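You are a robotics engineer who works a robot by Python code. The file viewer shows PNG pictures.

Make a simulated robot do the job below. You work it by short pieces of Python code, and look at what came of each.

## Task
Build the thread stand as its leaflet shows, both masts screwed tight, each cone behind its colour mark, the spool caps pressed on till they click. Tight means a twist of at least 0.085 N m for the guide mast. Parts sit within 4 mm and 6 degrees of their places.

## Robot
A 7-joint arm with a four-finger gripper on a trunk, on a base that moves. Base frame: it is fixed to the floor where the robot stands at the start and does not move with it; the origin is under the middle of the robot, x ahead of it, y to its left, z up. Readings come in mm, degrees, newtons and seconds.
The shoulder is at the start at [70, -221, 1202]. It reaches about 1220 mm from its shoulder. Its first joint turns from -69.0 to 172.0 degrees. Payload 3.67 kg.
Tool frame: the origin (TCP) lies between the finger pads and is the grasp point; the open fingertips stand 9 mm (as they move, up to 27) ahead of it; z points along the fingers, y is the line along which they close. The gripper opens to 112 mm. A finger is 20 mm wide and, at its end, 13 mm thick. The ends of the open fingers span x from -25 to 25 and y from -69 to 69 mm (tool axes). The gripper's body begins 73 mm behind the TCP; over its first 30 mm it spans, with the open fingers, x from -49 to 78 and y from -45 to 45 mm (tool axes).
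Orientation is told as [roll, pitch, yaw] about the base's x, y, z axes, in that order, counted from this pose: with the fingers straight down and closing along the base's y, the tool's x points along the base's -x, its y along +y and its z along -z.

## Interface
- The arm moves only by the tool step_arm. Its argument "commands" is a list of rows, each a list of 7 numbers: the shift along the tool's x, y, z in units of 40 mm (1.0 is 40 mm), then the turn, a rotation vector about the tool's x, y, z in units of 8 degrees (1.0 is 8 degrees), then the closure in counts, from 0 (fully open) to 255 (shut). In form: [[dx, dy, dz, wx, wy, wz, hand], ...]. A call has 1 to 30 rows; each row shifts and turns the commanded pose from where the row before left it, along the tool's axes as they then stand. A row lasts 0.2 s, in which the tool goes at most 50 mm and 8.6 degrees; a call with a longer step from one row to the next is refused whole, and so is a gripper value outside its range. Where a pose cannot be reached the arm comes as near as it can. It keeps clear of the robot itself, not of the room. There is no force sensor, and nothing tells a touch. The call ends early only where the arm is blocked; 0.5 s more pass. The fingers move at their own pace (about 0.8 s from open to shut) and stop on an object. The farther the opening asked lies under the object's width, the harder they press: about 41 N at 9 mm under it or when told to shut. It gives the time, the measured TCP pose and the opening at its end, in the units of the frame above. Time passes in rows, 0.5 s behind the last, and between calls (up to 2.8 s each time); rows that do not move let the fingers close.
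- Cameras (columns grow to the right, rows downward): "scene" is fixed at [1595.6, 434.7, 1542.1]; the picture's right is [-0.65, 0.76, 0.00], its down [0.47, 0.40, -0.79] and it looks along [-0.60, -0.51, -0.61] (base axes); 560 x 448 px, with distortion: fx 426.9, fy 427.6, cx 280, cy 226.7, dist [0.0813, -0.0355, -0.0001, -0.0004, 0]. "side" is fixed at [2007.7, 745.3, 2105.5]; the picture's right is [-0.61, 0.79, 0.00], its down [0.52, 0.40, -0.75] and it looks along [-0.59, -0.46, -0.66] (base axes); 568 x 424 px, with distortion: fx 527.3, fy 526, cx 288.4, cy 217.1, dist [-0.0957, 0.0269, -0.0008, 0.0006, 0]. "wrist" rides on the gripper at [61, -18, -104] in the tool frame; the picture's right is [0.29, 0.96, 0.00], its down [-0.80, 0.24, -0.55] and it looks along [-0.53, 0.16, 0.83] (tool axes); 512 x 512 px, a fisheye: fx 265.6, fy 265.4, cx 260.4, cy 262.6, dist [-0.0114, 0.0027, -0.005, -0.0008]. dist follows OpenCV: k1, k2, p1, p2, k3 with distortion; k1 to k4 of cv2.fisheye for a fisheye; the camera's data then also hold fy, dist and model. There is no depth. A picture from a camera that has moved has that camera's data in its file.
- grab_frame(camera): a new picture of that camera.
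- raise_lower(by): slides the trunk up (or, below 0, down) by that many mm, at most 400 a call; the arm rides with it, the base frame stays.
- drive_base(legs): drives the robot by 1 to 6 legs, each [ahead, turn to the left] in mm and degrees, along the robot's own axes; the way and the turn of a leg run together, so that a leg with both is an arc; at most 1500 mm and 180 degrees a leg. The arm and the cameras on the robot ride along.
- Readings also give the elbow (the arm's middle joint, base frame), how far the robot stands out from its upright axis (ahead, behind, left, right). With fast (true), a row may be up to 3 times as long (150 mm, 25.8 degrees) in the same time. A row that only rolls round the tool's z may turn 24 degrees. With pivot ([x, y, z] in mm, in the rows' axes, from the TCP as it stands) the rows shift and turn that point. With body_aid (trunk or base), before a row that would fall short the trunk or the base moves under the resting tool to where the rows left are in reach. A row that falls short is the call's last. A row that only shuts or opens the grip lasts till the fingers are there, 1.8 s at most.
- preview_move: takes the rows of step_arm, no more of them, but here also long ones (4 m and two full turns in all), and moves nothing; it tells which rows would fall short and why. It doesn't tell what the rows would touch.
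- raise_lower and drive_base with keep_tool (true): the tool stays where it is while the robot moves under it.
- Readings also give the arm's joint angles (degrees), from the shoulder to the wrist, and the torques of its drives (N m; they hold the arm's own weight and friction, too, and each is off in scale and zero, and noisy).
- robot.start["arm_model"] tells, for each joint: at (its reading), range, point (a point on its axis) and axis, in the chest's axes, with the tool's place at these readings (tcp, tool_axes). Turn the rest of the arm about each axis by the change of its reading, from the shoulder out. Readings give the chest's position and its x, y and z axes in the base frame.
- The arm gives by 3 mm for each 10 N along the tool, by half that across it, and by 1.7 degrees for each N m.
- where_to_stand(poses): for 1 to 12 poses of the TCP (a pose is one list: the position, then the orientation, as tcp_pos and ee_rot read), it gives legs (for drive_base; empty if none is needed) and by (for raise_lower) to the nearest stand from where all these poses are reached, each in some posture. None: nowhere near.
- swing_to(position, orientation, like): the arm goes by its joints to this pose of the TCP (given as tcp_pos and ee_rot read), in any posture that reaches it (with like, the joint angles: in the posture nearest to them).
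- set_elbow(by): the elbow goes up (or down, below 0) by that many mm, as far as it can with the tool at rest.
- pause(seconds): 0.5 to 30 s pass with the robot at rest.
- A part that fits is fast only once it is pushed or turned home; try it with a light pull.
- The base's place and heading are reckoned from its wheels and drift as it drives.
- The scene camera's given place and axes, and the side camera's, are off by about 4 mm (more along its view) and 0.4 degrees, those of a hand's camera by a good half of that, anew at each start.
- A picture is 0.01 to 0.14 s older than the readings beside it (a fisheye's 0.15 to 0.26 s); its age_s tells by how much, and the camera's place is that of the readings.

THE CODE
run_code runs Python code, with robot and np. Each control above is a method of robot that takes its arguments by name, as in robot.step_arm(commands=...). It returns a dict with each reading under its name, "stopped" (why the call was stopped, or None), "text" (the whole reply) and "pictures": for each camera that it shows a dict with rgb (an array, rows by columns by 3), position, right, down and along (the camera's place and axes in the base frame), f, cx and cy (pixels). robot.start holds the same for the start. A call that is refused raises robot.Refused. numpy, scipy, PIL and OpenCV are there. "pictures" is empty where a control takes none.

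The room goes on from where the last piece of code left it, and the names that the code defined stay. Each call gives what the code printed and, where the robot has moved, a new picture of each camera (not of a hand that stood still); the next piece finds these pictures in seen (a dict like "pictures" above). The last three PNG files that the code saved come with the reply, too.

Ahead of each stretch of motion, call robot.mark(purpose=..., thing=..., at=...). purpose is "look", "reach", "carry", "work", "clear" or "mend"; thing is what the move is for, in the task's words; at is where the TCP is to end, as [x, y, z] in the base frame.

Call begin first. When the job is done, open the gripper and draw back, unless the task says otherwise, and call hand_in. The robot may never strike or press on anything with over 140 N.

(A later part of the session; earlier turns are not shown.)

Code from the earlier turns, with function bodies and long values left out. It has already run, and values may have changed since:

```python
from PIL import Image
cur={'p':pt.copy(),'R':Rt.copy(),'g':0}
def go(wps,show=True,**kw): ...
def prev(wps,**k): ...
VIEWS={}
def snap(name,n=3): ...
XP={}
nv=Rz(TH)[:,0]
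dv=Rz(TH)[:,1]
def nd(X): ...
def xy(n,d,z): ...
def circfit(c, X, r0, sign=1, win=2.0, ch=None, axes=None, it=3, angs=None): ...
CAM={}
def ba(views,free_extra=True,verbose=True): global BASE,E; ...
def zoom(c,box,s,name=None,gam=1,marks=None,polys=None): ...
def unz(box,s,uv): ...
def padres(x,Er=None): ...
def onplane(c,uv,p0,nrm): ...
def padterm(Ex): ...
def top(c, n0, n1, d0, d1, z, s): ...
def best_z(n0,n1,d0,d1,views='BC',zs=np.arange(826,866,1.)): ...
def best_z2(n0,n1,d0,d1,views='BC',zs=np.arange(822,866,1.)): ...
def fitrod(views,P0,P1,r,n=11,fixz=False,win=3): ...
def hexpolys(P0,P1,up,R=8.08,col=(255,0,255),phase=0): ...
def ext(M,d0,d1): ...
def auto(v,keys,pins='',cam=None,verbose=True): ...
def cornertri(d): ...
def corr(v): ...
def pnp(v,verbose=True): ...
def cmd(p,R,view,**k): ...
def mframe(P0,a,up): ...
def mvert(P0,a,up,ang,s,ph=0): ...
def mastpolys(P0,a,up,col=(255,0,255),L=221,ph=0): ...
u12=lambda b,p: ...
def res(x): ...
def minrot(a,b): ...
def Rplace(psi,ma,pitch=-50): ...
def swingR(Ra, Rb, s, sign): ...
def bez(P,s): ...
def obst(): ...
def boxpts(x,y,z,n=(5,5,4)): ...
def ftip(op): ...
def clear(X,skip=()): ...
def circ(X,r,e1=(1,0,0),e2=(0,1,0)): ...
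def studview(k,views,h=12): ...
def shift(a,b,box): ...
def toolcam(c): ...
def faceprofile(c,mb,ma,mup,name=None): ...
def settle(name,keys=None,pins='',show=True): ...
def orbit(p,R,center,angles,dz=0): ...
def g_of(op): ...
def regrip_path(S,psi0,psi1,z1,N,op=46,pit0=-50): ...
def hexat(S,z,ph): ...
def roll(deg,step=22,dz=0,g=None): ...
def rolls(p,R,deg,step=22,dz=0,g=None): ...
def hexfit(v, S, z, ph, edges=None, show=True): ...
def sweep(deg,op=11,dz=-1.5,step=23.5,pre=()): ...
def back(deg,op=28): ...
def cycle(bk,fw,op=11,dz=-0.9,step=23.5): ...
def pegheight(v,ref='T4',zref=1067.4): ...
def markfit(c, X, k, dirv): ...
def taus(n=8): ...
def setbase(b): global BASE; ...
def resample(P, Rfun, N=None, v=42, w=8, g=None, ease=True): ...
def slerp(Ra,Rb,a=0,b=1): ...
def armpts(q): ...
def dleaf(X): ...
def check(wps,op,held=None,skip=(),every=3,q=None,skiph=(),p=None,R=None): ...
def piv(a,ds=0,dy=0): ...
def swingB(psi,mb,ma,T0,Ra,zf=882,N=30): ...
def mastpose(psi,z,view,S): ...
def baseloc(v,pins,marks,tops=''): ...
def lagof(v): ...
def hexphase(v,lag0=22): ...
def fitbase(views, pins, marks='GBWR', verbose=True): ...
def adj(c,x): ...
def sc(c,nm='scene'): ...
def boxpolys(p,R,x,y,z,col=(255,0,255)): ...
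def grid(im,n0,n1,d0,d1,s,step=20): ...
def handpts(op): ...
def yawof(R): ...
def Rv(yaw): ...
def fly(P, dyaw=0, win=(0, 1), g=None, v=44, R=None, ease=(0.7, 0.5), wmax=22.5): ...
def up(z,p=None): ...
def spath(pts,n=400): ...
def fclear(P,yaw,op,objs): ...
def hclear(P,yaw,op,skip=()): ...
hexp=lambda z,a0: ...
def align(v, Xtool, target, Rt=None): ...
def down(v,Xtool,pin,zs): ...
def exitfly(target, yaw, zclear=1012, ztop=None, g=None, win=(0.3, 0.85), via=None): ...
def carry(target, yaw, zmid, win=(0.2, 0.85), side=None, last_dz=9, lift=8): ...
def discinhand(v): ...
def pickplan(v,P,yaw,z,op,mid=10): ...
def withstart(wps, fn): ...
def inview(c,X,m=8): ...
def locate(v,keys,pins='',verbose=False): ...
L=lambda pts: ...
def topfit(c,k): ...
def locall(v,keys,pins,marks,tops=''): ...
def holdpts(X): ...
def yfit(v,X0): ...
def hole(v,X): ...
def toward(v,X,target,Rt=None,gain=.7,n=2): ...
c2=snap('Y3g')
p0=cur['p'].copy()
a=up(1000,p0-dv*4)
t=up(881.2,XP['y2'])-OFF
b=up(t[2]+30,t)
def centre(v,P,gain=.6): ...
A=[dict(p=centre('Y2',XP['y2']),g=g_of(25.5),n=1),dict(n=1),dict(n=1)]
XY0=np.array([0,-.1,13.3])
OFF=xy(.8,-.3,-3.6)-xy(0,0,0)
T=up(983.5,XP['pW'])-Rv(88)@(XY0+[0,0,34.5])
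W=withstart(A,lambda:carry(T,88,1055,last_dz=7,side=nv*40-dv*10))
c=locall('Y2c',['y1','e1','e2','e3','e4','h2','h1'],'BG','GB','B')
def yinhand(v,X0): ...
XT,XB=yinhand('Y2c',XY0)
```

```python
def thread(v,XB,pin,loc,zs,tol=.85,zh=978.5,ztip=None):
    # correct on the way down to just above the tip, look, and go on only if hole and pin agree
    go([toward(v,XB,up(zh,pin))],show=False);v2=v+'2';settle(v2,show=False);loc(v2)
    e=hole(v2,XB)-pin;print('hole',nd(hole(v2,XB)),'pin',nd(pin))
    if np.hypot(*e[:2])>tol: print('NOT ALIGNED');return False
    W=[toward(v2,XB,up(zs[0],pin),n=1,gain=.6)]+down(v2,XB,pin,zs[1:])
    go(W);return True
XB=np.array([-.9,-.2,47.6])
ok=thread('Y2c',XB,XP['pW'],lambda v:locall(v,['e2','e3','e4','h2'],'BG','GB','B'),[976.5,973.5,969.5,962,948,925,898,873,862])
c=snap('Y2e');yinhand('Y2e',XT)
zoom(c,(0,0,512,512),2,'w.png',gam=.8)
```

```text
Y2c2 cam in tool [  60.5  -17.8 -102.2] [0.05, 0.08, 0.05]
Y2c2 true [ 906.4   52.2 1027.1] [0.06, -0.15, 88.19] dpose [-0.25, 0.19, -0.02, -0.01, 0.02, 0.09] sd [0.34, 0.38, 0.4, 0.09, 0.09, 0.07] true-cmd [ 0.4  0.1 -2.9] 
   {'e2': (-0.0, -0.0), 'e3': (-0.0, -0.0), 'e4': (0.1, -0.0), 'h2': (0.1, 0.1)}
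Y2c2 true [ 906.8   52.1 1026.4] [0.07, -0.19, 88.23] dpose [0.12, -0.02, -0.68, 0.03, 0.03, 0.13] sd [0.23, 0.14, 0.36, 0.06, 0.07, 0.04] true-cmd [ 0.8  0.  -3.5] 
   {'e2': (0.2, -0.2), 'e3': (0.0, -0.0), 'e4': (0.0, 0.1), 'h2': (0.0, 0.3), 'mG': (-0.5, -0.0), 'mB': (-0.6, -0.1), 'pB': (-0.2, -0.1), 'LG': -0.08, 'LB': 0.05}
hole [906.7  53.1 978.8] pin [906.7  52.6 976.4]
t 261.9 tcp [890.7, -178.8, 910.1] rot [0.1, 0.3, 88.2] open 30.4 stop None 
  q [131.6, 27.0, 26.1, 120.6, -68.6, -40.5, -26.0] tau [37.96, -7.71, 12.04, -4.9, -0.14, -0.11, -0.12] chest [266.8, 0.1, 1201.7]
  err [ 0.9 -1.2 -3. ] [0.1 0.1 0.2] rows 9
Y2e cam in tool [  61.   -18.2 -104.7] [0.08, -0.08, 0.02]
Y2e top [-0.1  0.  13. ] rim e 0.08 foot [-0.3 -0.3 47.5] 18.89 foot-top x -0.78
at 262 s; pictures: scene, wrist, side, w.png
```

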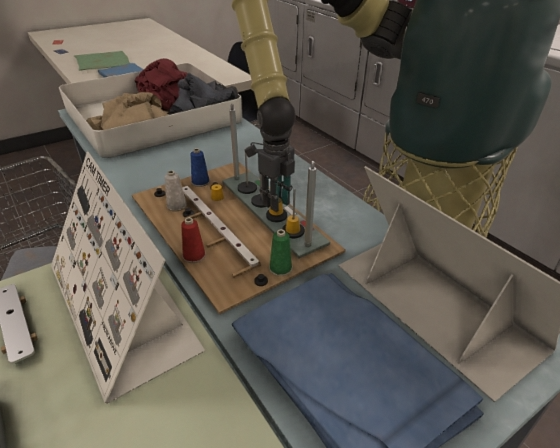

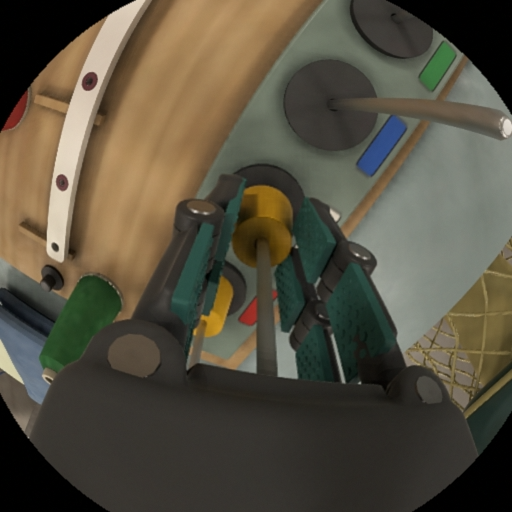

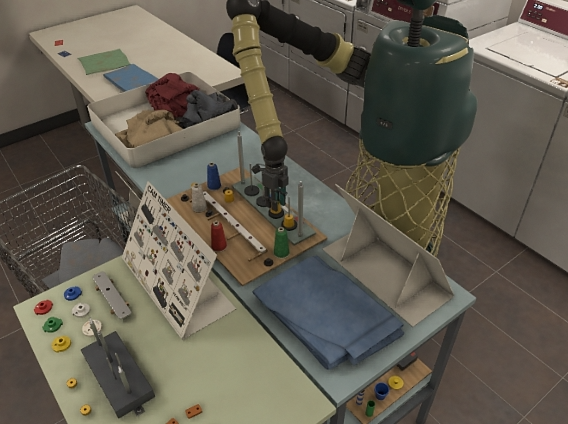

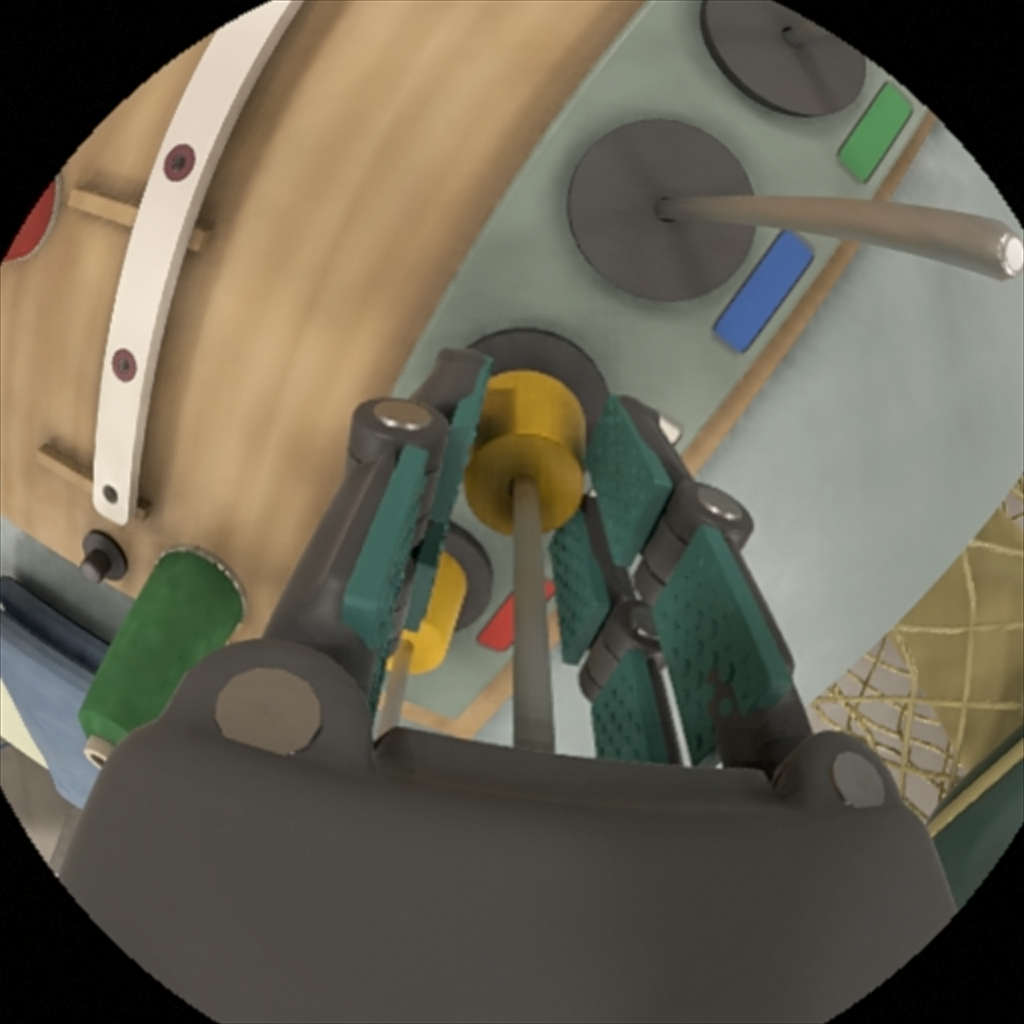

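```python
def leave(target,yaw,ctrl,zclear=1000,ztop=1045,shiftv=0,g=None,win=(.25,.8),drop=30,zin=1000):
    p0=cur['p'].copy();t=np.array(target)-OFF;b=up(t[2]+drop,t);a=up(zclear,p0+shiftv);dy=(yaw-yawof(cur['R'])+180)%360-180
    n=max(1,int(np.ceil((a[2]-p0[2])/36)));U=np.cumsum([.65]+[1]*(n-1))/(n-.35)
    W=[dict(p=p0+(a-p0)*u,n=1) for u in U]+fly([a,up(ztop,a)]+list(ctrl)+[up(zin,t),b],dy,win,g=g,ease=(.8,.7),v=42,wmax=8.3)
    return W+[dict(p=up(t[2]+drop*.3,t),n=1),dict(p=t,n=1)]
OFF=xy(0,-.8,-4.0)-xy(0,0,0)
W=leave(up(881,XP['y1']),98,[xy(995,10,1025)],ztop=1050)
check(W,44,every=2)
robot.mark(purpose='clear',thing='cone holder',at=[float(x) for x in up(1000)])
go([dict(g=g_of(44)),dict(n=1)],show=False)
c2=snap('Y2g');zoom(c2,(180,130,350,400),3.5,'w2.png',gam=.8)
robot.mark(purpose='reach',thing='cone holder',at=[float(x) for x in up(881,XP['y1'])])
go(W)
c=settle('Y1',['y1','e1','e2','e3','h1','y4','cBlue','cWhite'],'')
print(c['TR'].T@(XP['y1']-c['Tp']))
zoom(c,(0,0,512,512),2,'w.png',gam=.8)
```

```text
0 [906.  52. 934.] [ 0.  0. 88.] step 21 0.0 q [134.  28.  27. 121. -67. -43. -27.] hand (18, 'pinW') held (999, '') arm (70, 'pinW') elbow z 1502.0
2 [ 906.   52. 1000.] [ 0.  0. 88.] step 33 0.0 q [139.  30.  30. 121. -61. -49. -31.] hand (18, 'pinW') held (999, '') arm (105, 'mastB') elbow z 1527.0
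4 [ 943.   16. 1026.] [ 0.  0. 88.] step 36 0.0 q [141.  35.  29. 117. -60. -53. -38.] hand (23, 'pinB') held (999, '') arm (151, 'mastB') elbow z 1521.0
6 [ 975.  -47. 1007.] [ 0.  0. 93.] step 37 2.4 q [140.  40.  25. 115. -63. -55. -48.] hand (27, 'pinB') held (999, '') arm (110, 'mastA') elbow z 1492.0
8 [ 987. -108.  970.] [ 0.  0. 98.] step 37 2.4 q [139.  46.  22. 114. -67. -54. -57.] hand (33, 'pinG') held (999, '') arm (58, 'mastA') elbow z 1461.0
10 [ 988. -135.  915.] [ 0.  0. 98.] step 26 0.0 q [135.  47.  19. 113. -71. -50. -57.] hand (36, 'pinG') held (999, '') arm (31, 'mastA') elbow z 1435.0
12 [ 988. -135.  885.] [ 0.  0. 98.] step 9 0.0 q [132.  47.  19. 113. -73. -48. -56.] hand (33, 'cBlue') held (999, '') arm (25, 'mastA') elbow z 1423.0
min joint margin 23 hand (18, 'pinW') held (999, '') arm (25, 'mastA') leaflet 175.0
Y2g cam in tool [  60.5  -17.4 -103.1] [0.06, -0.08, -0.01]
t 265.8 tcp [923.3, -379.4, 881.9] rot [-0.1, 0.1, 97.7] open 43.5 stop None 
  q [132.2, 46.6, 18.6, 113.1, -73.6, -46.8, -55.6] tau [34.1, -16.04, 14.36, -2.78, 0.01, 0.01, -0.14] chest [267.6, -1.5, 1204.5]
  err [ 0.4 -0.5 -3.1] [ 0.3 -0.2 -0.3] rows 13
t 266.3 tcp [922.9, -378.0, 880.8] rot [-0.1, 0.1, 97.7] open 43.5 stop None 
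  q [132.2, 46.5, 18.6, 113.1, -73.6, -46.7, -55.5] tau [33.64, -16.65, 14.62, -4.61, 0.17, -0.1, -0.16] chest [267.8, -1.4, 1204.5]
Y1 cam in tool [  61.5  -19.1 -103.2] [0.17, 0.04, -0.21]
Y1 true [ 988.9 -134.6  880.7] [-0.16, 0.12, 97.84] dpose [-0.09, -0.25, 0.45, 0.05, 0.01, 0.05] sd [0.07, 0.09, 0.17, 0.07, 0.09, 0.04] true-cmd [ 0.4  0.4 -4.3] 
   {'y1': (-0.2, -0.0), 'e1': (0.1, -0.0), 'e2': (0.1, -0.0), 'e3': (0.0, 0.1), 'h1': (0.1, -0.2)}
[ 0.9  0.8 14.4]
at 266 s; pictures: scene, wrist, side, w2.png, w.png
```

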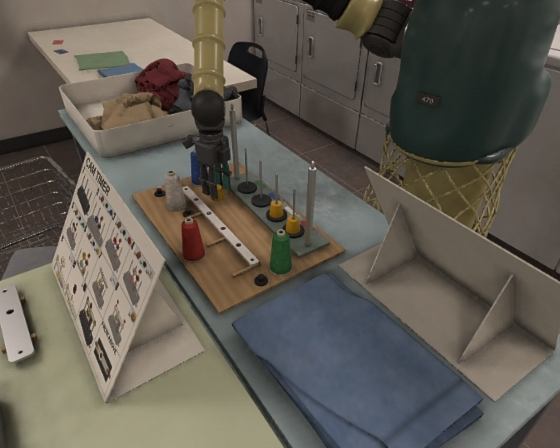

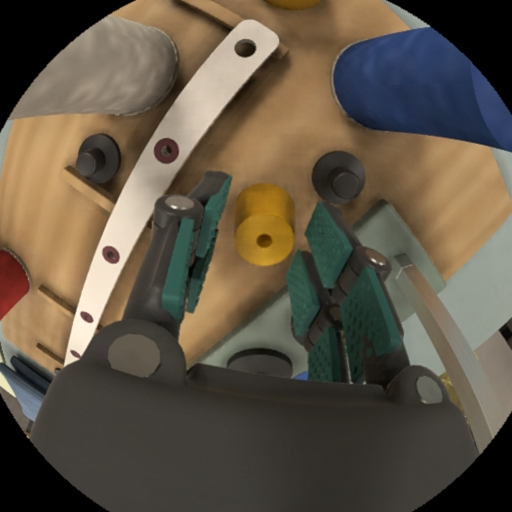

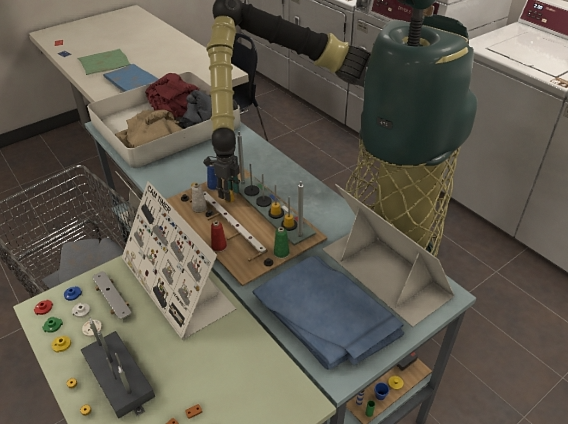

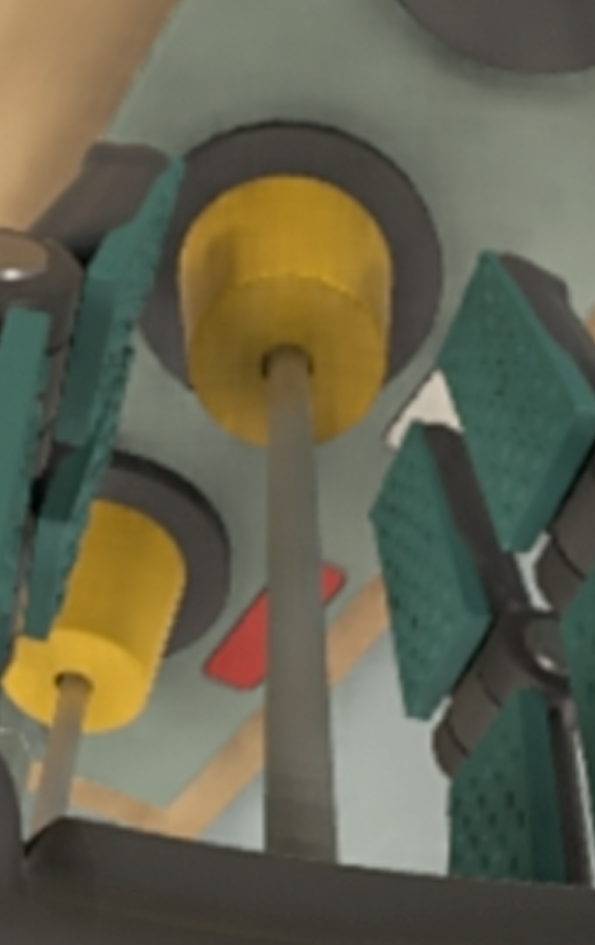

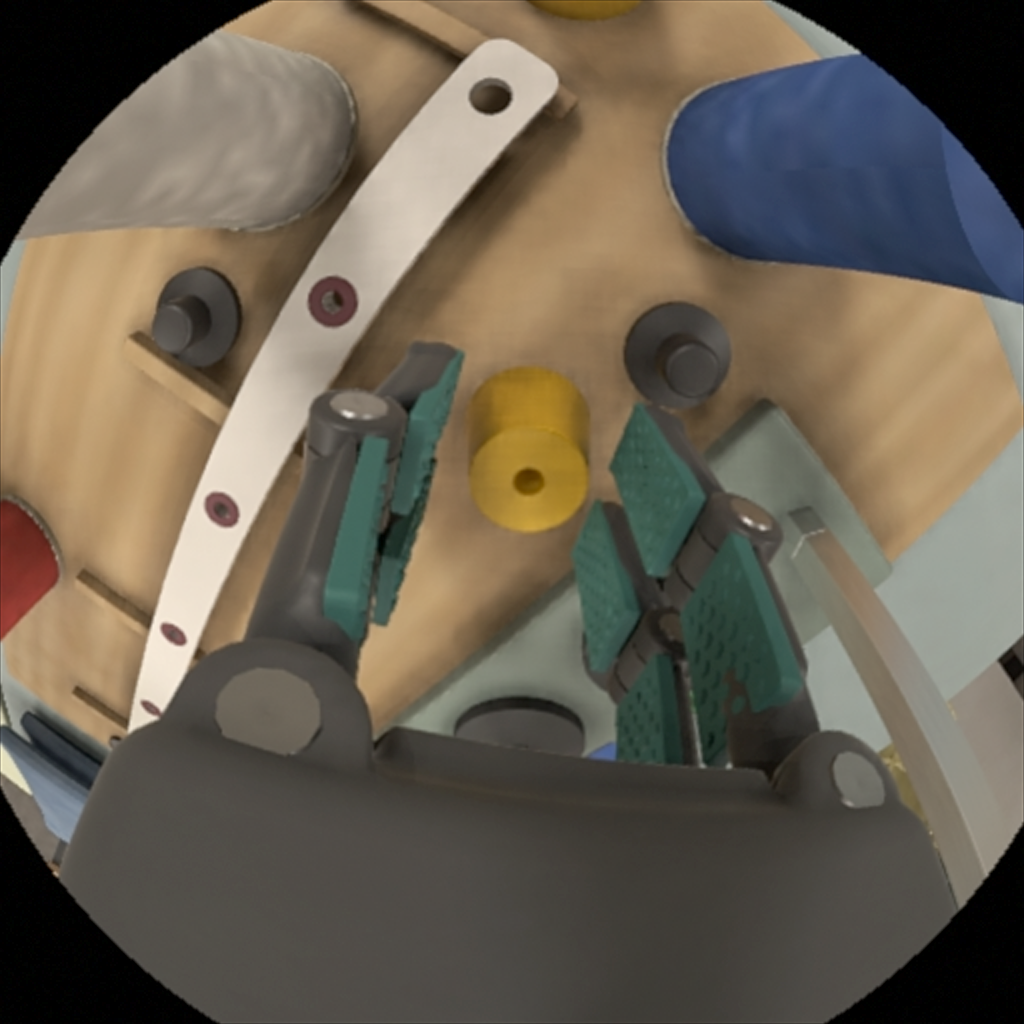

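```python
A=[dict(g=g_of(25.5)),dict(n=1)]
XY0=np.array([.7,-.1,14.4]);OFF=xy(1.0,0,-3.2)-xy(0,0,0)
T=up(983.5,XP['pB'])-Rv(100)@(XY0+[0,0,34.5])
W=withstart(A,lambda:carry(T,100,1058,last_dz=7,side=nv*40-dv*10))
check(W,31,holdpts(XY0),every=2)
robot.mark(purpose='carry',thing='cone holder',at=[float(x) for x in up(910,XP['pB'])])
go(A+W)
settle('Y1c',show=False)
c=locall('Y1c',['e1','e2','e3','e4','h2','h1','y4'],'G','G','G')
XT,XB=yinhand('Y1c',XY0)
print('hole',nd(hole('Y1c',XB)),'pin',nd(XP['pB']))
zoom(c,(0,0,512,512),2,'w.png',gam=.8,polys=[(np.array([XP['b'+k],XP['p'+k]]),(255,0,255)) for k in 'GB'])
```

```text
0 [ 988. -135.  893.] [ 0.  0. 98.] step 8 0.0 q [133.  46.  19. 113. -73. -48. -56.] hand (36, 'pinG') held (62, 'cBlue') arm (30, 'mastA') elbow z 1430.0
2 [ 988. -133.  966.] [ 0.  0. 98.] step 43 0.2 q [140.  48.  20. 114. -68. -54. -59.] hand (41, 'pinG') held (63, 'cBlue') arm (45, 'mastA') elbow z 1459.0
4 [ 972. -103. 1042.] [ 0.  0. 99.] step 42 0.5 q [146.  46.  23. 116. -63. -60. -59.] hand (45, 'mastA') held (50, 'pinG') arm (101, 'mastA') elbow z 1492.0
6 [ 921.  -37. 1049.] [  0.   0. 100.] step 43 0.3 q [146.  41.  26. 122. -62. -57. -51.] hand (42, 'pinB') held (20, 'pinB') arm (131, 'mastA') elbow z 1520.0
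8 [ 903.  -27. 1036.] [  0.   0. 100.] step 7 0.0 q [146.  40.  26. 124. -63. -55. -48.] hand (32, 'pinB') held (18, 'pinB') arm (128, 'mastA') elbow z 1523.0
min joint margin 20 hand (32, 'pinB') held (18, 'pinB') arm (30, 'mastA') leaflet 254.0
t 269.2 tcp [867.7, -253.6, 1032.5] rot [0.0, 0.3, 100.0] open 30.1 stop None 
  q [145.7, 40.2, 25.7, 124.1, -63.3, -54.6, -48.2] tau [29.97, -15.49, 13.68, -5.74, 0.17, -0.05, -0.1] chest [267.6, -1.3, 1201.6]
  err [ 0.3 -0.8 -3.1] [ 0.1 -0.1  0. ] rows 11
Y1c cam in tool [  61.1  -19.6 -102.8] [-0.07, -0.01, 0.0]
Y1c true [ 904.2  -26.9 1032.2] [-0.0, 0.45, 100.05] dpose [0.01, 0.38, 0.14, 0.01, -0.01, 0.05] sd [0.34, 0.37, 0.45, 0.09, 0.09, 0.07] true-cmd [ 1.1 -0.1 -3.4] 
   {'e2': (-0.0, -0.0), 'e3': (-0.0, -0.0), 'e4': (0.0, 0.0), 'h2': (-0.0, 0.1)}
Y1c true [ 904.6  -27.  1031.6] [0.0, 0.39, 100.1] dpose [0.39, 0.18, -0.45, 0.07, 0.01, 0.1] sd [0.28, 0.19, 0.39, 0.07, 0.08, 0.04] true-cmd [ 1.5 -0.2 -4. ] 
   {'e2': (0.1, -0.1), 'e3': (0.0, 0.0), 'e4': (0.0, 0.1), 'h2': (-0.1, 0.2), 'mG': (-0.3, -0.1), 'pG': (-0.4, -0.3), 'LG': -0.0}
Y1c top [ 0.9 -0.2 13.5] rim e 0.09 foot [ 1.1 -0.5 48. ] 18.79 foot-top x -0.54
hole [905.2 -27.5 983.6] pin [904.5 -27.4 976.4]
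at 270 s; pictures: scene, wrist, side, w.png
```

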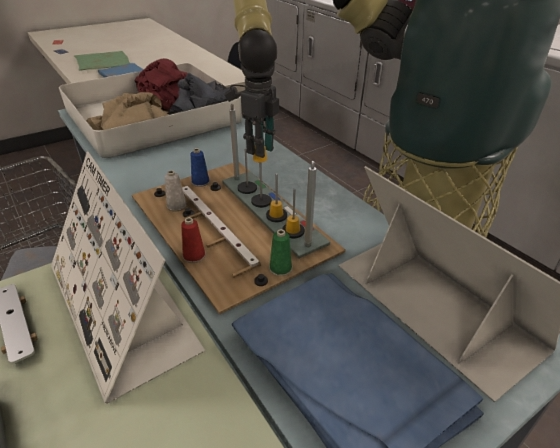

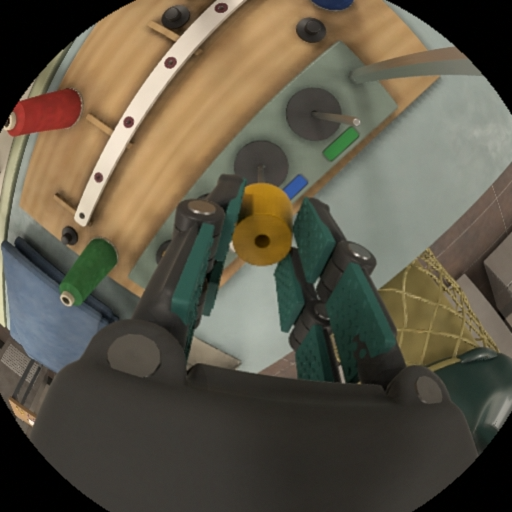

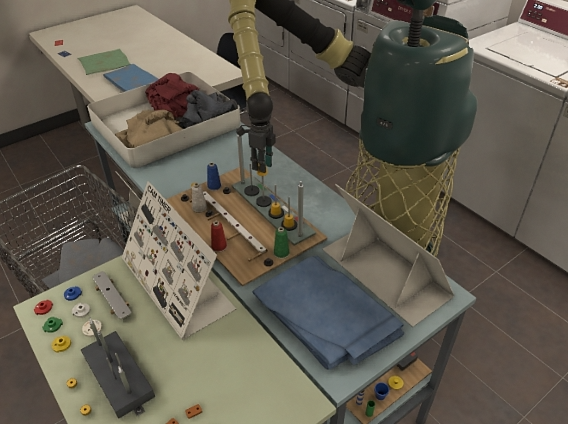

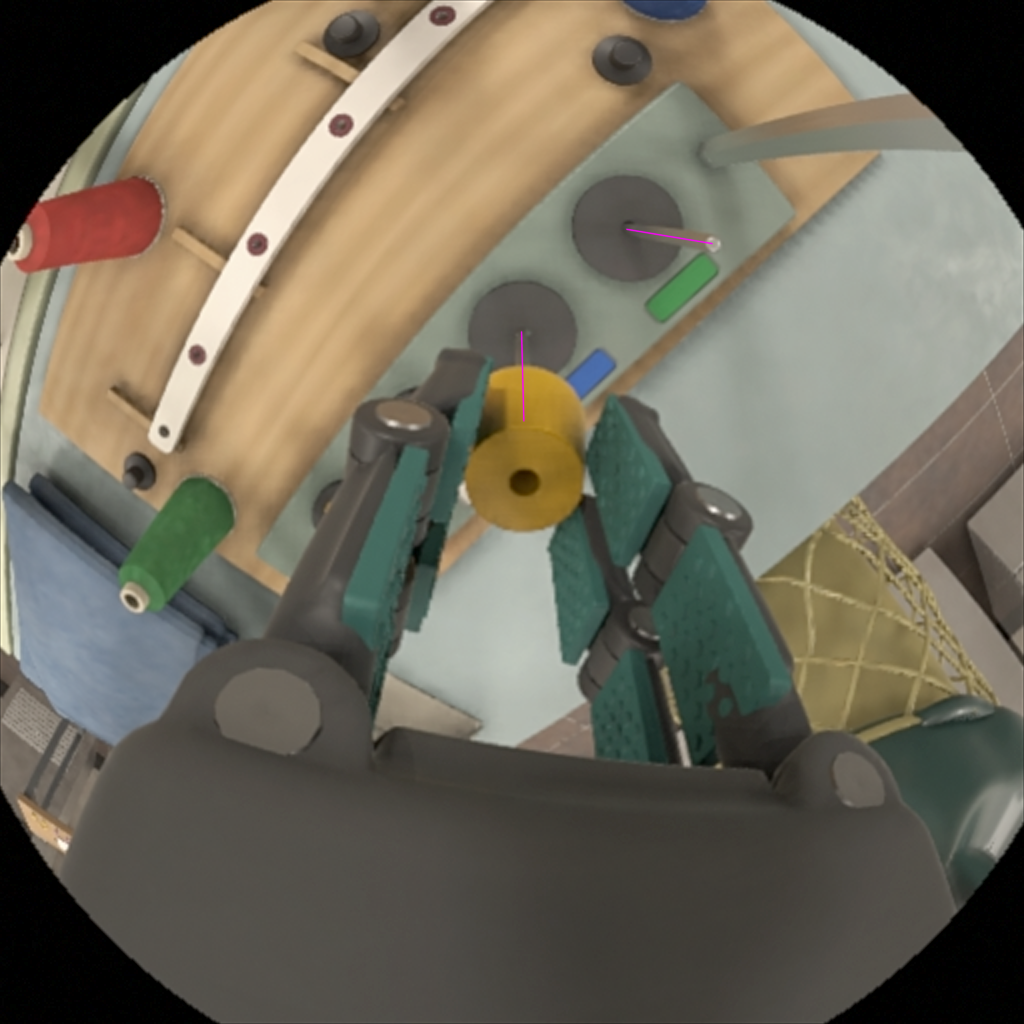

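```python
XB=np.array([.25,-.3,48.7])
ok=thread('Y1c',XB,XP['pB']-nv*.1,lambda v:locall(v,['e1','e2','e3','e4','h2'],'G','G','G'),[976.5,973.5,969.5,962,948,925,898,873,861])
c=snap('Y1e');yinhand('Y1e',XT)
zoom(c,(0,0,512,512),2,'w.png',gam=.8)
```

```text
Y1c2 cam in tool [  59.9  -17.4 -103.2] [-0.1, -0.05, -0.17]
Y1c2 true [ 902.9  -27.5 1027.6] [-0.07, 0.41, 100.08] dpose [-0.62, -0.04, 1.28, 0.02, -0.02, 0.03] sd [0.34, 0.36, 0.52, 0.09, 0.09, 0.07] true-cmd [ 0.2 -0.4 -3.6] 
   {'e2': (0.0, -0.1), 'e3': (-0.0, 0.0), 'e4': (-0.0, 0.0), 'h2': (-0.0, 0.1)}
Y1c2 true [ 903.3  -27.6 1027.1] [-0.06, 0.34, 100.1] dpose [-0.25, -0.17, 0.74, 0.09, 0.01, 0.04] sd [0.27, 0.17, 0.39, 0.07, 0.08, 0.04] true-cmd [ 0.5 -0.5 -4.1] 
   {'e2': (0.1, -0.2), 'e3': (-0.0, 0.0), 'e4': (-0.0, 0.1), 'h2': (-0.0, 0.2), 'mG': (-0.1, -0.2), 'pG': (-0.3, -0.2), 'LG': 0.02}
hole [903.8 -27.9 978.4] pin [904.4 -27.4 976.4]
t 273.1 tcp [867.5, -253.6, 910.6] rot [-0.3, -0.4, 99.9] open 30.1 stop None 
  q [134.7, 37.4, 22.3, 124.2, -74.5, -43.2, -41.0] tau [33.72, -12.85, 12.14, -1.53, 0.67, -0.34, -0.17] chest [268.1, -1.3, 1201.5]
  err [-0.3 -0.6 -3.2] [ 0.1 -0.4 -0.1] rows 9
Y1e cam in tool [  60.1  -17.6 -104.2] [0.04, 0.18, -0.01]
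Y1e top [ 0.6 -0.5 13.6] rim e 0.09 foot [ 1.2 -0.5 48.1] 18.8 foot-top x -0.01
at 273 s; pictures: scene, wrist, side, w.png
```

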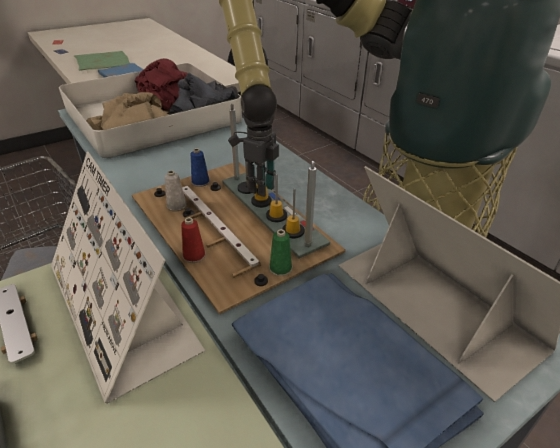

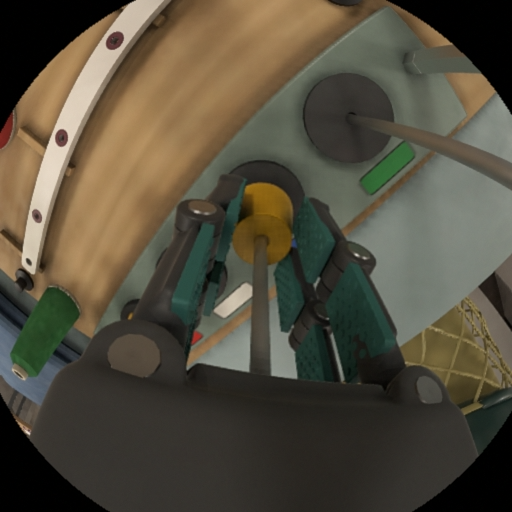

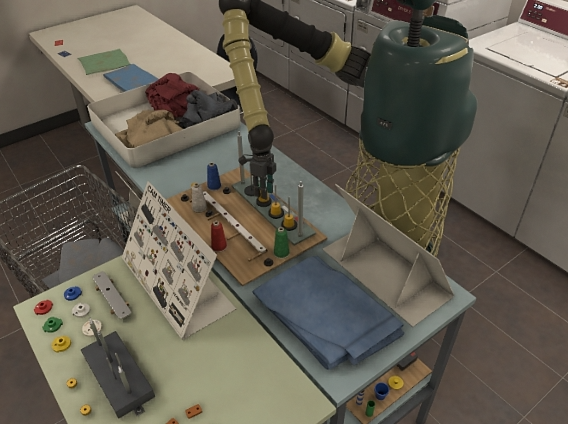

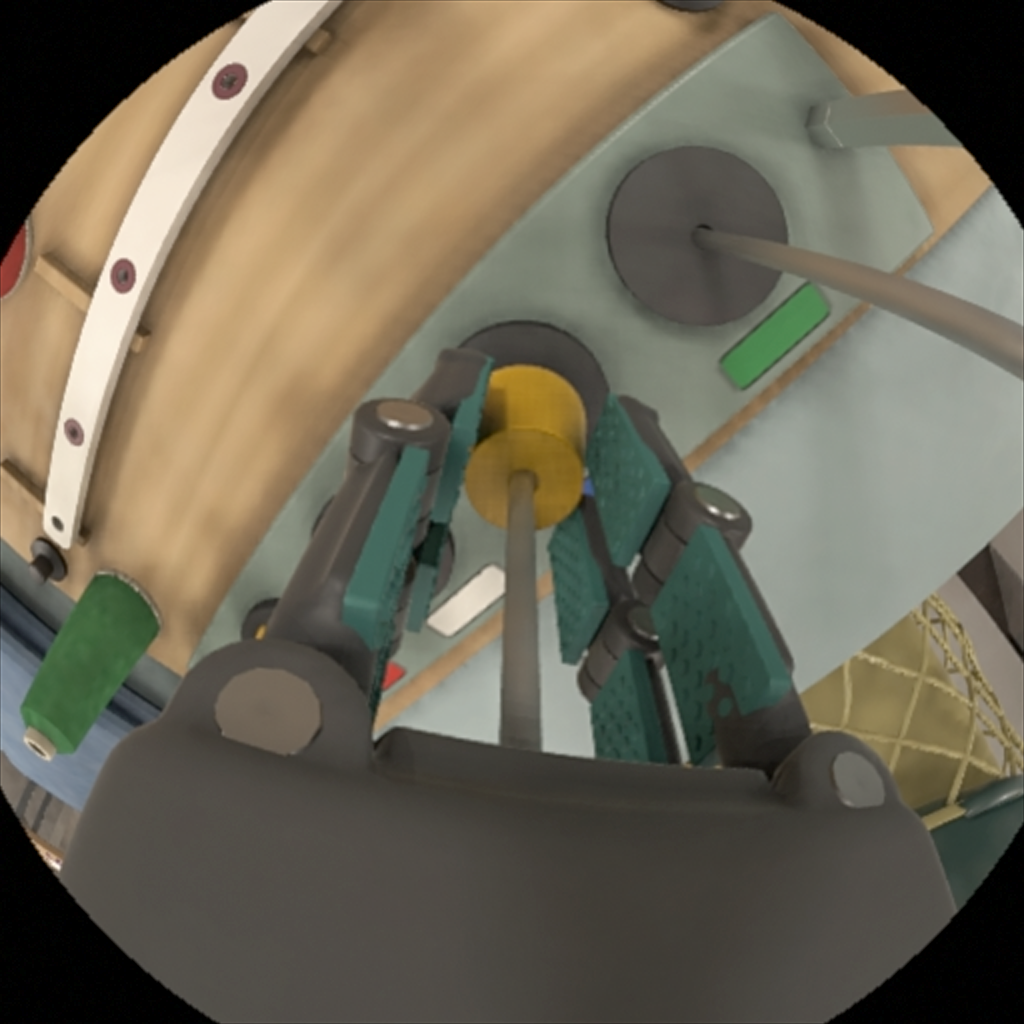

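```python
print(obst())
print([(y,hclear(up(881,XP['y4']),y,43)) for y in(60,66,75,85,95,108,120,135,150,160)])
W=leave(up(881,XP['y4']),100,[xy(1000,-60,1035)],ztop=1050,zin=1060,drop=45)
check(W,44,every=1)
```

```text
{'pinG': (np.float64(846.382558439367), np.float64(-330.60046450521037), 3, np.float64(976.4084056447041)), 'pinB': (np.float64(868.6102776911055), np.float64(-253.7504254885261), 3, np.float64(976.4084056447041)), 'pinW': (np.float64(890.837996942844), np.float64(-176.90038647184184), 3, np.float64(976.4084056447041)), 'pinR': (np.float64(913.0657161945825), np.float64(-100.05034745515756), 3, np.float64(976.4084056447041)), 'cBlue': (np.float64(899.7522760583287), np.float64(-480.29720867287426), 22, 942), 'cGreen': (np.float64(1025.7972719043719), np.float64(-44.57382723546011), 22, 942), 'cRed': (np.float64(1132.9668369325425), np.float64(-234.02480469583926), 22, 942), 'cWhite': (np.float64(1027.588568304315), np.float64(-434.2873023165798), 22, 942), 'mastA': (np.float64(828.3225365473295), np.float64(-393.0411212062663), 10, 1081), 'mastB': (np.float64(931.12573808662), np.float64(-37.60969075410159), 10, 1081)}
[(60, (11, 'cBlue')), (66, (11, 'cBlue')), (75, (10, 'cBlue')), (85, (7, 'cBlue')), (95, (4, 'cBlue')), (108, (5, 'cBlue')), (120, (12, 'cBlue')), (135, (12, 'cBlue')), (150, (13, 'cBlue')), (160, (13, 'cBlue'))]
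0 [903. -27. 935.] [  0.  -0. 100.] step 21 0.0 q [137.  38.  23. 124. -72. -46. -43.] hand (19, 'pinB') held (999, '') arm (70, 'pinB') elbow z 1483.0
1 [903. -27. 967.] [  0.  -0. 100.] step 33 0.0 q [140.  39.  24. 124. -69. -49. -45.] hand (19, 'pinB') held (999, '') arm (90, 'mastA') elbow z 1496.0
2 [ 903.  -27. 1000.] [  0.  -0. 100.] step 33 0.0 q [143.  40.  25. 124. -66. -52. -47.] hand (19, 'pinB') held (999, '') arm (105, 'mastA') elbow z 1507.0
3 [ 919.  -36. 1026.] [  0.  -0. 100.] step 31 0.0 q [144.  41.  26. 122. -63. -55. -50.] hand (22, 'pinB') held (999, '') arm (114, 'mastA') elbow z 1509.0
4 [ 950.  -62. 1035.] [  0.  -0. 100.] step 41 0.0 q [145.  44.  25. 119. -63. -58. -55.] hand (37, 'pinB') held (999, '') arm (109, 'mastA') elbow z 1499.0
5 [ 978.  -93. 1037.] [  0.  -0. 100.] step 42 0.0 q [145.  46.  24. 115. -63. -60. -60.] hand (49, 'pinG') held (999, '') arm (103, 'mastA') elbow z 1487.0
6 [1002. -127. 1034.] [  0.  -0. 100.] step 42 0.0 q [145.  48.  23. 112. -63. -61. -64.] hand (59, 'mastA') held (999, '') arm (102, 'mastA') elbow z 1473.0
7 [1023. -162. 1028.] [  0.  -0. 100.] step 42 0.0 q [144.  50.  21. 109. -63. -62. -68.] hand (59, 'cWhite') held (999, '') arm (106, 'mastA') elbow z 1459.0
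8 [1042. -197. 1015.] [  0.  -0. 100.] step 42 0.0 q [143.  52.  20. 106. -64. -63. -72.] hand (44, 'cBlue') held (999, '') arm (113, 'mastA') elbow z 1444.0
9 [1056. -229.  993.] [  0.  -0. 100.] step 41 0.0 q [142.  54.  19. 103. -65. -62. -76.] hand (23, 'cBlue') held (999, '') arm (120, 'mastA') elbow z 1427.0
10 [1064. -250.  958.] [  0.  -0. 100.] step 41 0.0 q [139.  55.  19. 101. -66. -60. -77.] hand (10, 'cBlue') held (999, '') arm (123, 'mastA') elbow z 1409.0
11 [1066. -254.  929.] [  0.  -0. 100.] step 29 0.0 q [136.  55.  18. 100. -67. -57. -77.] hand (4, 'cBlue') held (999, '') arm (108, 'cBlue') elbow z 1398.0
12 [1066. -254.  898.] [  0.  -0. 100.] step 32 0.0 q [133.  55.  19. 100. -68. -55. -77.] hand (3, 'cBlue') held (999, '') arm (79, 'cBlue') elbow z 1386.0
13 [1066. -254.  884.] [  0.  -0. 100.] step 14 0.0 q [131.  55.  19. 100. -69. -54. -77.] hand (3, 'cBlue') held (999, '') arm (67, 'cBlue') elbow z 1381.0
min joint margin 20 hand (3, 'cBlue') held (999, '') arm (67, 'cBlue') leaflet 253.0
at 273 s; pictures: none, as the robot has not moved
```

```python
W=leave(up(881.3,XP['y4']),124,[xy(1020,-70,1035)],ztop=1050,zin=1040,drop=62,win=(.2,.75))
W=W[:-2]+[dict(p=up(W[-1]['p'][2]+z,W[-1]['p']),n=1) for z in(32,9,0)]
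check(W,44,every=2)
robot.mark(purpose='clear',thing='cone holder',at=[float(x) for x in up(1000)])
go([dict(g=g_of(42)),dict(n=1)],show=False)
c2=snap('Y1g');zoom(c2,(180,130,350,400),3.5,'w2.png',gam=.8)
robot.mark(purpose='reach',thing='cone holder',at=[float(x) for x in up(881,XP['y4'])])
go(W)
c=settle('Y4',['e1','e2','e3','h1','y4','cBlue','cWhite'],'')
print(c['TR'].T@(XP['y4']-c['Tp']))
zoom(c,(0,0,512,512),2,'w.png',gam=.8)
```

```text
0 [903. -27. 935.] [  0.  -0. 100.] step 21 0.0 q [137.  38.  23. 124. -72. -46. -43.] hand (19, 'pinB') held (999, '') arm (70, 'pinB') elbow z 1483.0
2 [ 903.  -27. 1000.] [  0.  -0. 100.] step 33 0.0 q [143.  40.  25. 124. -66. -52. -47.] hand (19, 'pinB') held (999, '') arm (105, 'mastA') elbow z 1507.0
4 [ 950.  -59. 1033.] [  0.  -0. 101.] step 40 0.5 q [144.  43.  25. 119. -63. -57. -55.] hand (34, 'pinB') held (999, '') arm (109, 'mastA') elbow z 1499.0
6 [1002. -119. 1032.] [  0.  -0. 111.] step 40 5.1 q [143.  49.  25. 112. -64. -62. -74.] hand (61, 'mastA') held (999, '') arm (102, 'mastA') elbow z 1465.0
8 [1040. -187. 1016.] [  0.  -0. 121.] step 40 5.1 q [142.  54.  24. 106. -66. -65. -91.] hand (45, 'cWhite') held (999, '') arm (111, 'mastA') elbow z 1431.0
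10 [1064. -247.  973.] [  0.  -0. 124.] step 39 0.0 q [ 138.   57.   22.  101.  -68.  -63. -100.] hand (14, 'cBlue') held (999, '') arm (126, 'mastA') elbow z 1398.0
12 [1066. -254.  916.] [  0.  -0. 124.] step 30 0.0 q [ 133.   57.   22.  100.  -70.  -59. -100.] hand (16, 'cBlue') held (999, '') arm (96, 'cBlue') elbow z 1378.0
14 [1066. -254.  884.] [  0.  -0. 124.] step 9 0.0 q [ 130.   57.   22.  100.  -71.  -56. -100.] hand (13, 'cBlue') held (999, '') arm (67, 'cBlue') elbow z 1366.0
min joint margin 20 hand (13, 'cBlue') held (999, '') arm (67, 'cBlue') leaflet 253.0
Y1g cam in tool [  60.1  -19.  -103.8] [0.13, 0.16, -0.01]
t 277.9 tcp [967.6, -515.1, 881.1] rot [-0.1, -0.5, 123.9] open 41.8 stop None 
  q [129.9, 56.7, 21.5, 99.6, -71.1, -55.3, -99.7] tau [33.64, -21.91, 17.47, -4.18, 0.08, -0.19, 0.02] chest [268.1, -1.5, 1203.4]
  err [-0.2 -1.7 -3.4] [ 0.2 -0.  -0.1] rows 15
t 278.4 tcp [968.2, -514.4, 882.3] rot [-0.1, -0.5, 123.9] open 41.8 stop None 
  q [129.9, 56.7, 21.5, 99.5, -71.0, -55.4, -99.8] tau [32.47, -21.66, 17.47, -5.57, 0.3, -0.13, -0.09] chest [268.1, -1.5, 1203.4]
Y4 cam in tool [  60.4  -18.  -101.5] [0.29, 0.04, -0.03]
Y4 true [1065.2 -254.5  881.3] [-0.03, -0.38, 123.99] dpose [-1.09, 0.53, 0.43, -0.04, 0.1, 0.06] sd [0.1, 0.1, 0.19, 0.08, 0.07, 0.07] true-cmd [-0.6 -0.7 -3.2] 
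   {'e1': (0.2, 0.0), 'y4': (-0.0, 0.0), 'cWhite': (-0.2, -0.0)}
[ 0.8 -1.5 14.9]
at 278 s; pictures: scene, wrist, side, w2.png, w.png
```

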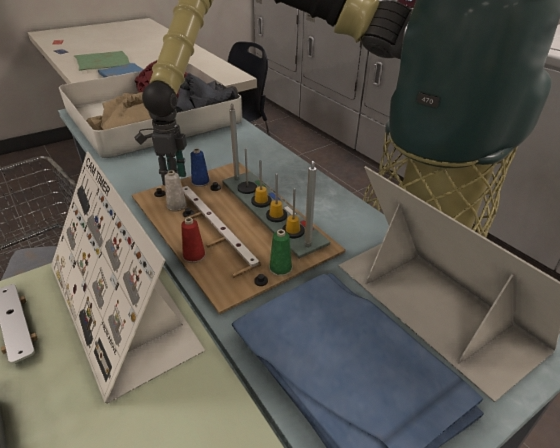

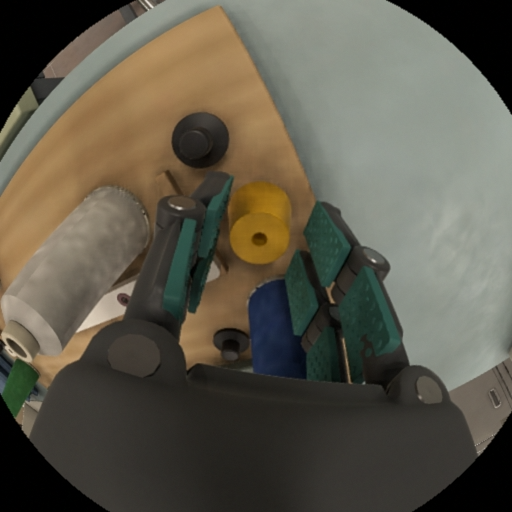

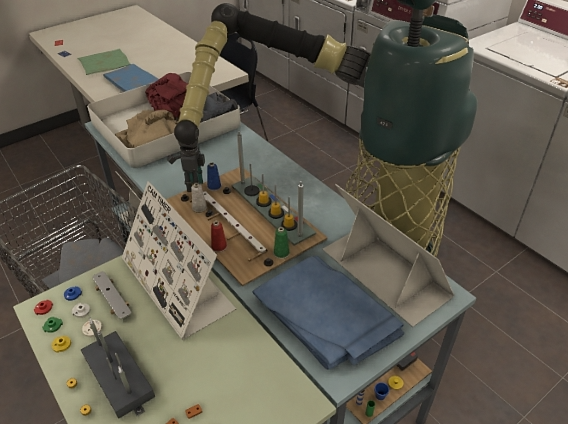

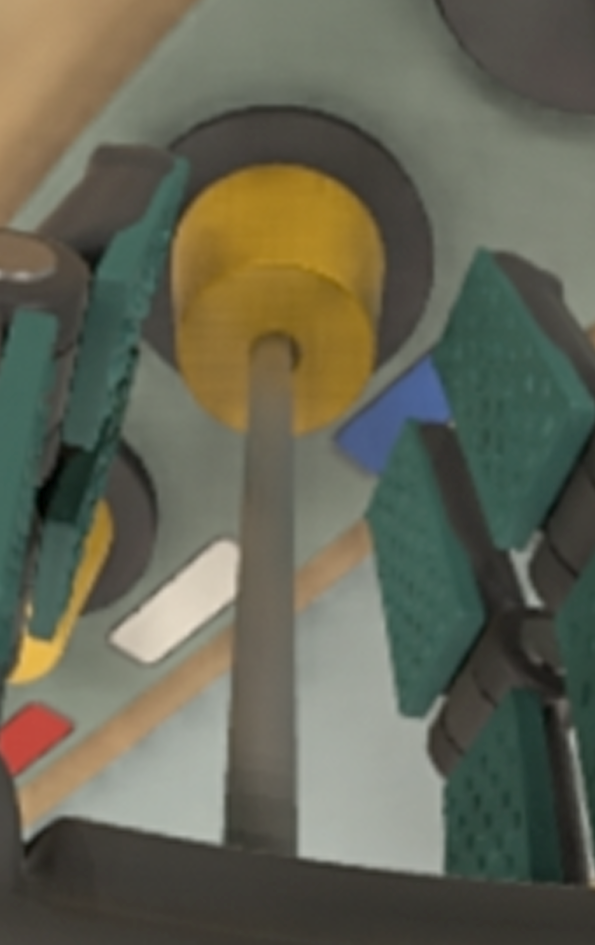

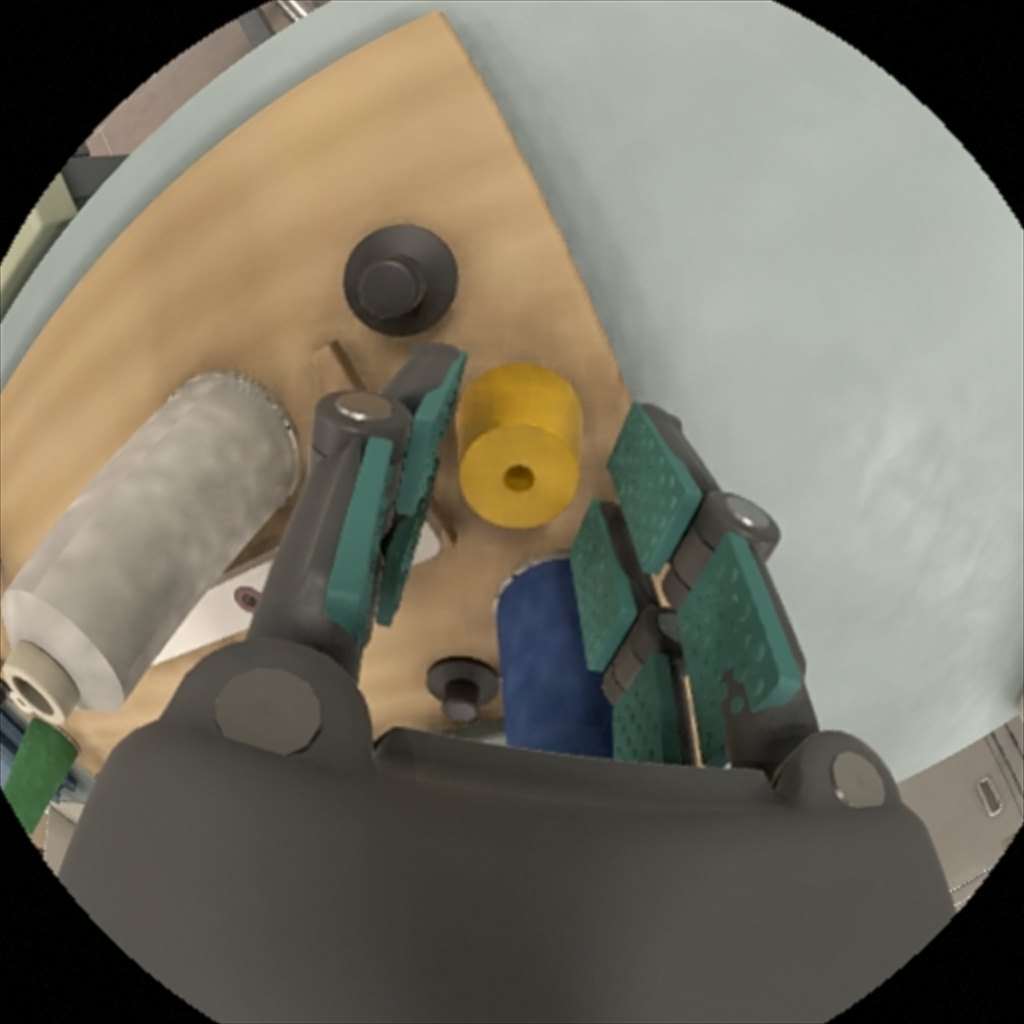

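```python
A=[dict(p=centre('Y4',XP['y4'],.5),g=g_of(25.5),n=1),dict(n=1),dict(n=1)]
XY0=np.array([.4,-.1,14.9]);OFF=xy(.8,-.2,-3.6)-xy(0,0,0)
T=up(983.5,XP['pG'])-Rv(108)@(XY0+[0,0,34.5])
def carry2(target,yaw,ctrl,zup,win=(.2,.85),last_dz=7,lift=(8,36)):
    p0=cur['p'].copy();t=np.array(target)-OFF;b=up(t[2]+last_dz,t);dy=(yaw-yawof(cur['R'])+180)%360-180
    W=[dict(p=up(p0[2]+z),n=1) for z in lift];a=W[-1]['p']
    W+=fly([a,up(zup,a)]+list(ctrl)+[b],dy,win,ease=(1,.5),wmax=8.3,v=42)
    return W+[dict(p=t,R=W[-1]['R'],n=1)]
W=withstart(A,lambda:carry2(T,108,[xy(1060,-235,1070),xy(975,-85,1055)],1040,lift=(8,36,76)))
check(W,31,holdpts(XY0),every=1);prev(A+W)
```

```text
0 [1067. -253.  892.] [  0.  -0. 124.] step 8 0.0 q [ 131.   57.   22.  100.  -71.  -56. -100.] hand (16, 'cBlue') held (36, 'cBlue') arm (74, 'cBlue') elbow z 1372.0
1 [1067. -253.  920.] [  0.  -0. 124.] step 28 0.0 q [ 133.   57.   22.  100.  -70.  -59. -100.] hand (16, 'cBlue') held (36, 'cBlue') arm (100, 'cBlue') elbow z 1382.0
2 [1067. -253.  960.] [  0.  -0. 124.] step 40 0.0 q [ 137.   57.   22.  101.  -69.  -62. -101.] hand (21, 'cBlue') held (36, 'cBlue') arm (127, 'mastA') elbow z 1395.0
3 [1065. -250.  999.] [  0.  -0. 124.] step 39 0.0 q [ 141.   57.   22.  101.  -67.  -66. -101.] hand (33, 'cBlue') held (34, 'cBlue') arm (138, 'mastA') elbow z 1408.0
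4 [1055. -233. 1032.] [  0.  -0. 122.] step 38 1.6 q [144.  57.  22. 103. -66. -68. -98.] hand (60, 'cBlue') held (44, 'cBlue') arm (141, 'mastA') elbow z 1424.0
5 [1036. -203. 1048.] [  0.  -0. 119.] step 39 3.3 q [145.  55.  23. 106. -65. -68. -91.] hand (76, 'cBlue') held (56, 'cBlue') arm (132, 'mastA') elbow z 1439.0
6 [1013. -172. 1054.] [  0.  -0. 116.] step 39 3.3 q [147.  53.  23. 110. -65. -66. -84.] hand (57, 'mastA') held (65, 'cBlue') arm (118, 'mastA') elbow z 1453.0
7 [ 987. -143. 1054.] [  0.  -0. 113.] step 39 3.3 q [147.  52.  23. 114. -65. -65. -76.] hand (39, 'mastA') held (62, 'mastA') arm (107, 'mastA') elbow z 1466.0
8 [ 956. -119. 1052.] [  0.  -0. 109.] step 39 3.3 q [149.  50.  23. 118. -65. -63. -69.] hand (29, 'mastA') held (40, 'pinG') arm (98, 'mastA') elbow z 1478.0
9 [ 920. -105. 1046.] [  0.  -0. 108.] step 39 1.2 q [150.  50.  22. 123. -66. -61. -63.] hand (13, 'mastA') held (17, 'pinG') arm (90, 'mastA') elbow z 1485.0
10 [ 901. -107. 1044.] [  0.  -0. 108.] step 19 0.0 q [152.  51.  21. 126. -67. -61. -62.] hand (15, 'mastA') held (21, 'pinG') arm (85, 'mastA') elbow z 1485.0
11 [ 901. -107. 1036.] [  0.  -0. 108.] step 7 0.0 q [151.  51.  21. 126. -68. -60. -61.] hand (15, 'mastA') held (18, 'pinG') arm (79, 'mastA') elbow z 1484.0
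min joint margin 18 hand (13, 'mastA') held (17, 'pinG') arm (74, 'cBlue') leaflet 331.0
15 every row is in reach
at 278 s; pictures: scene, wrist, side
```

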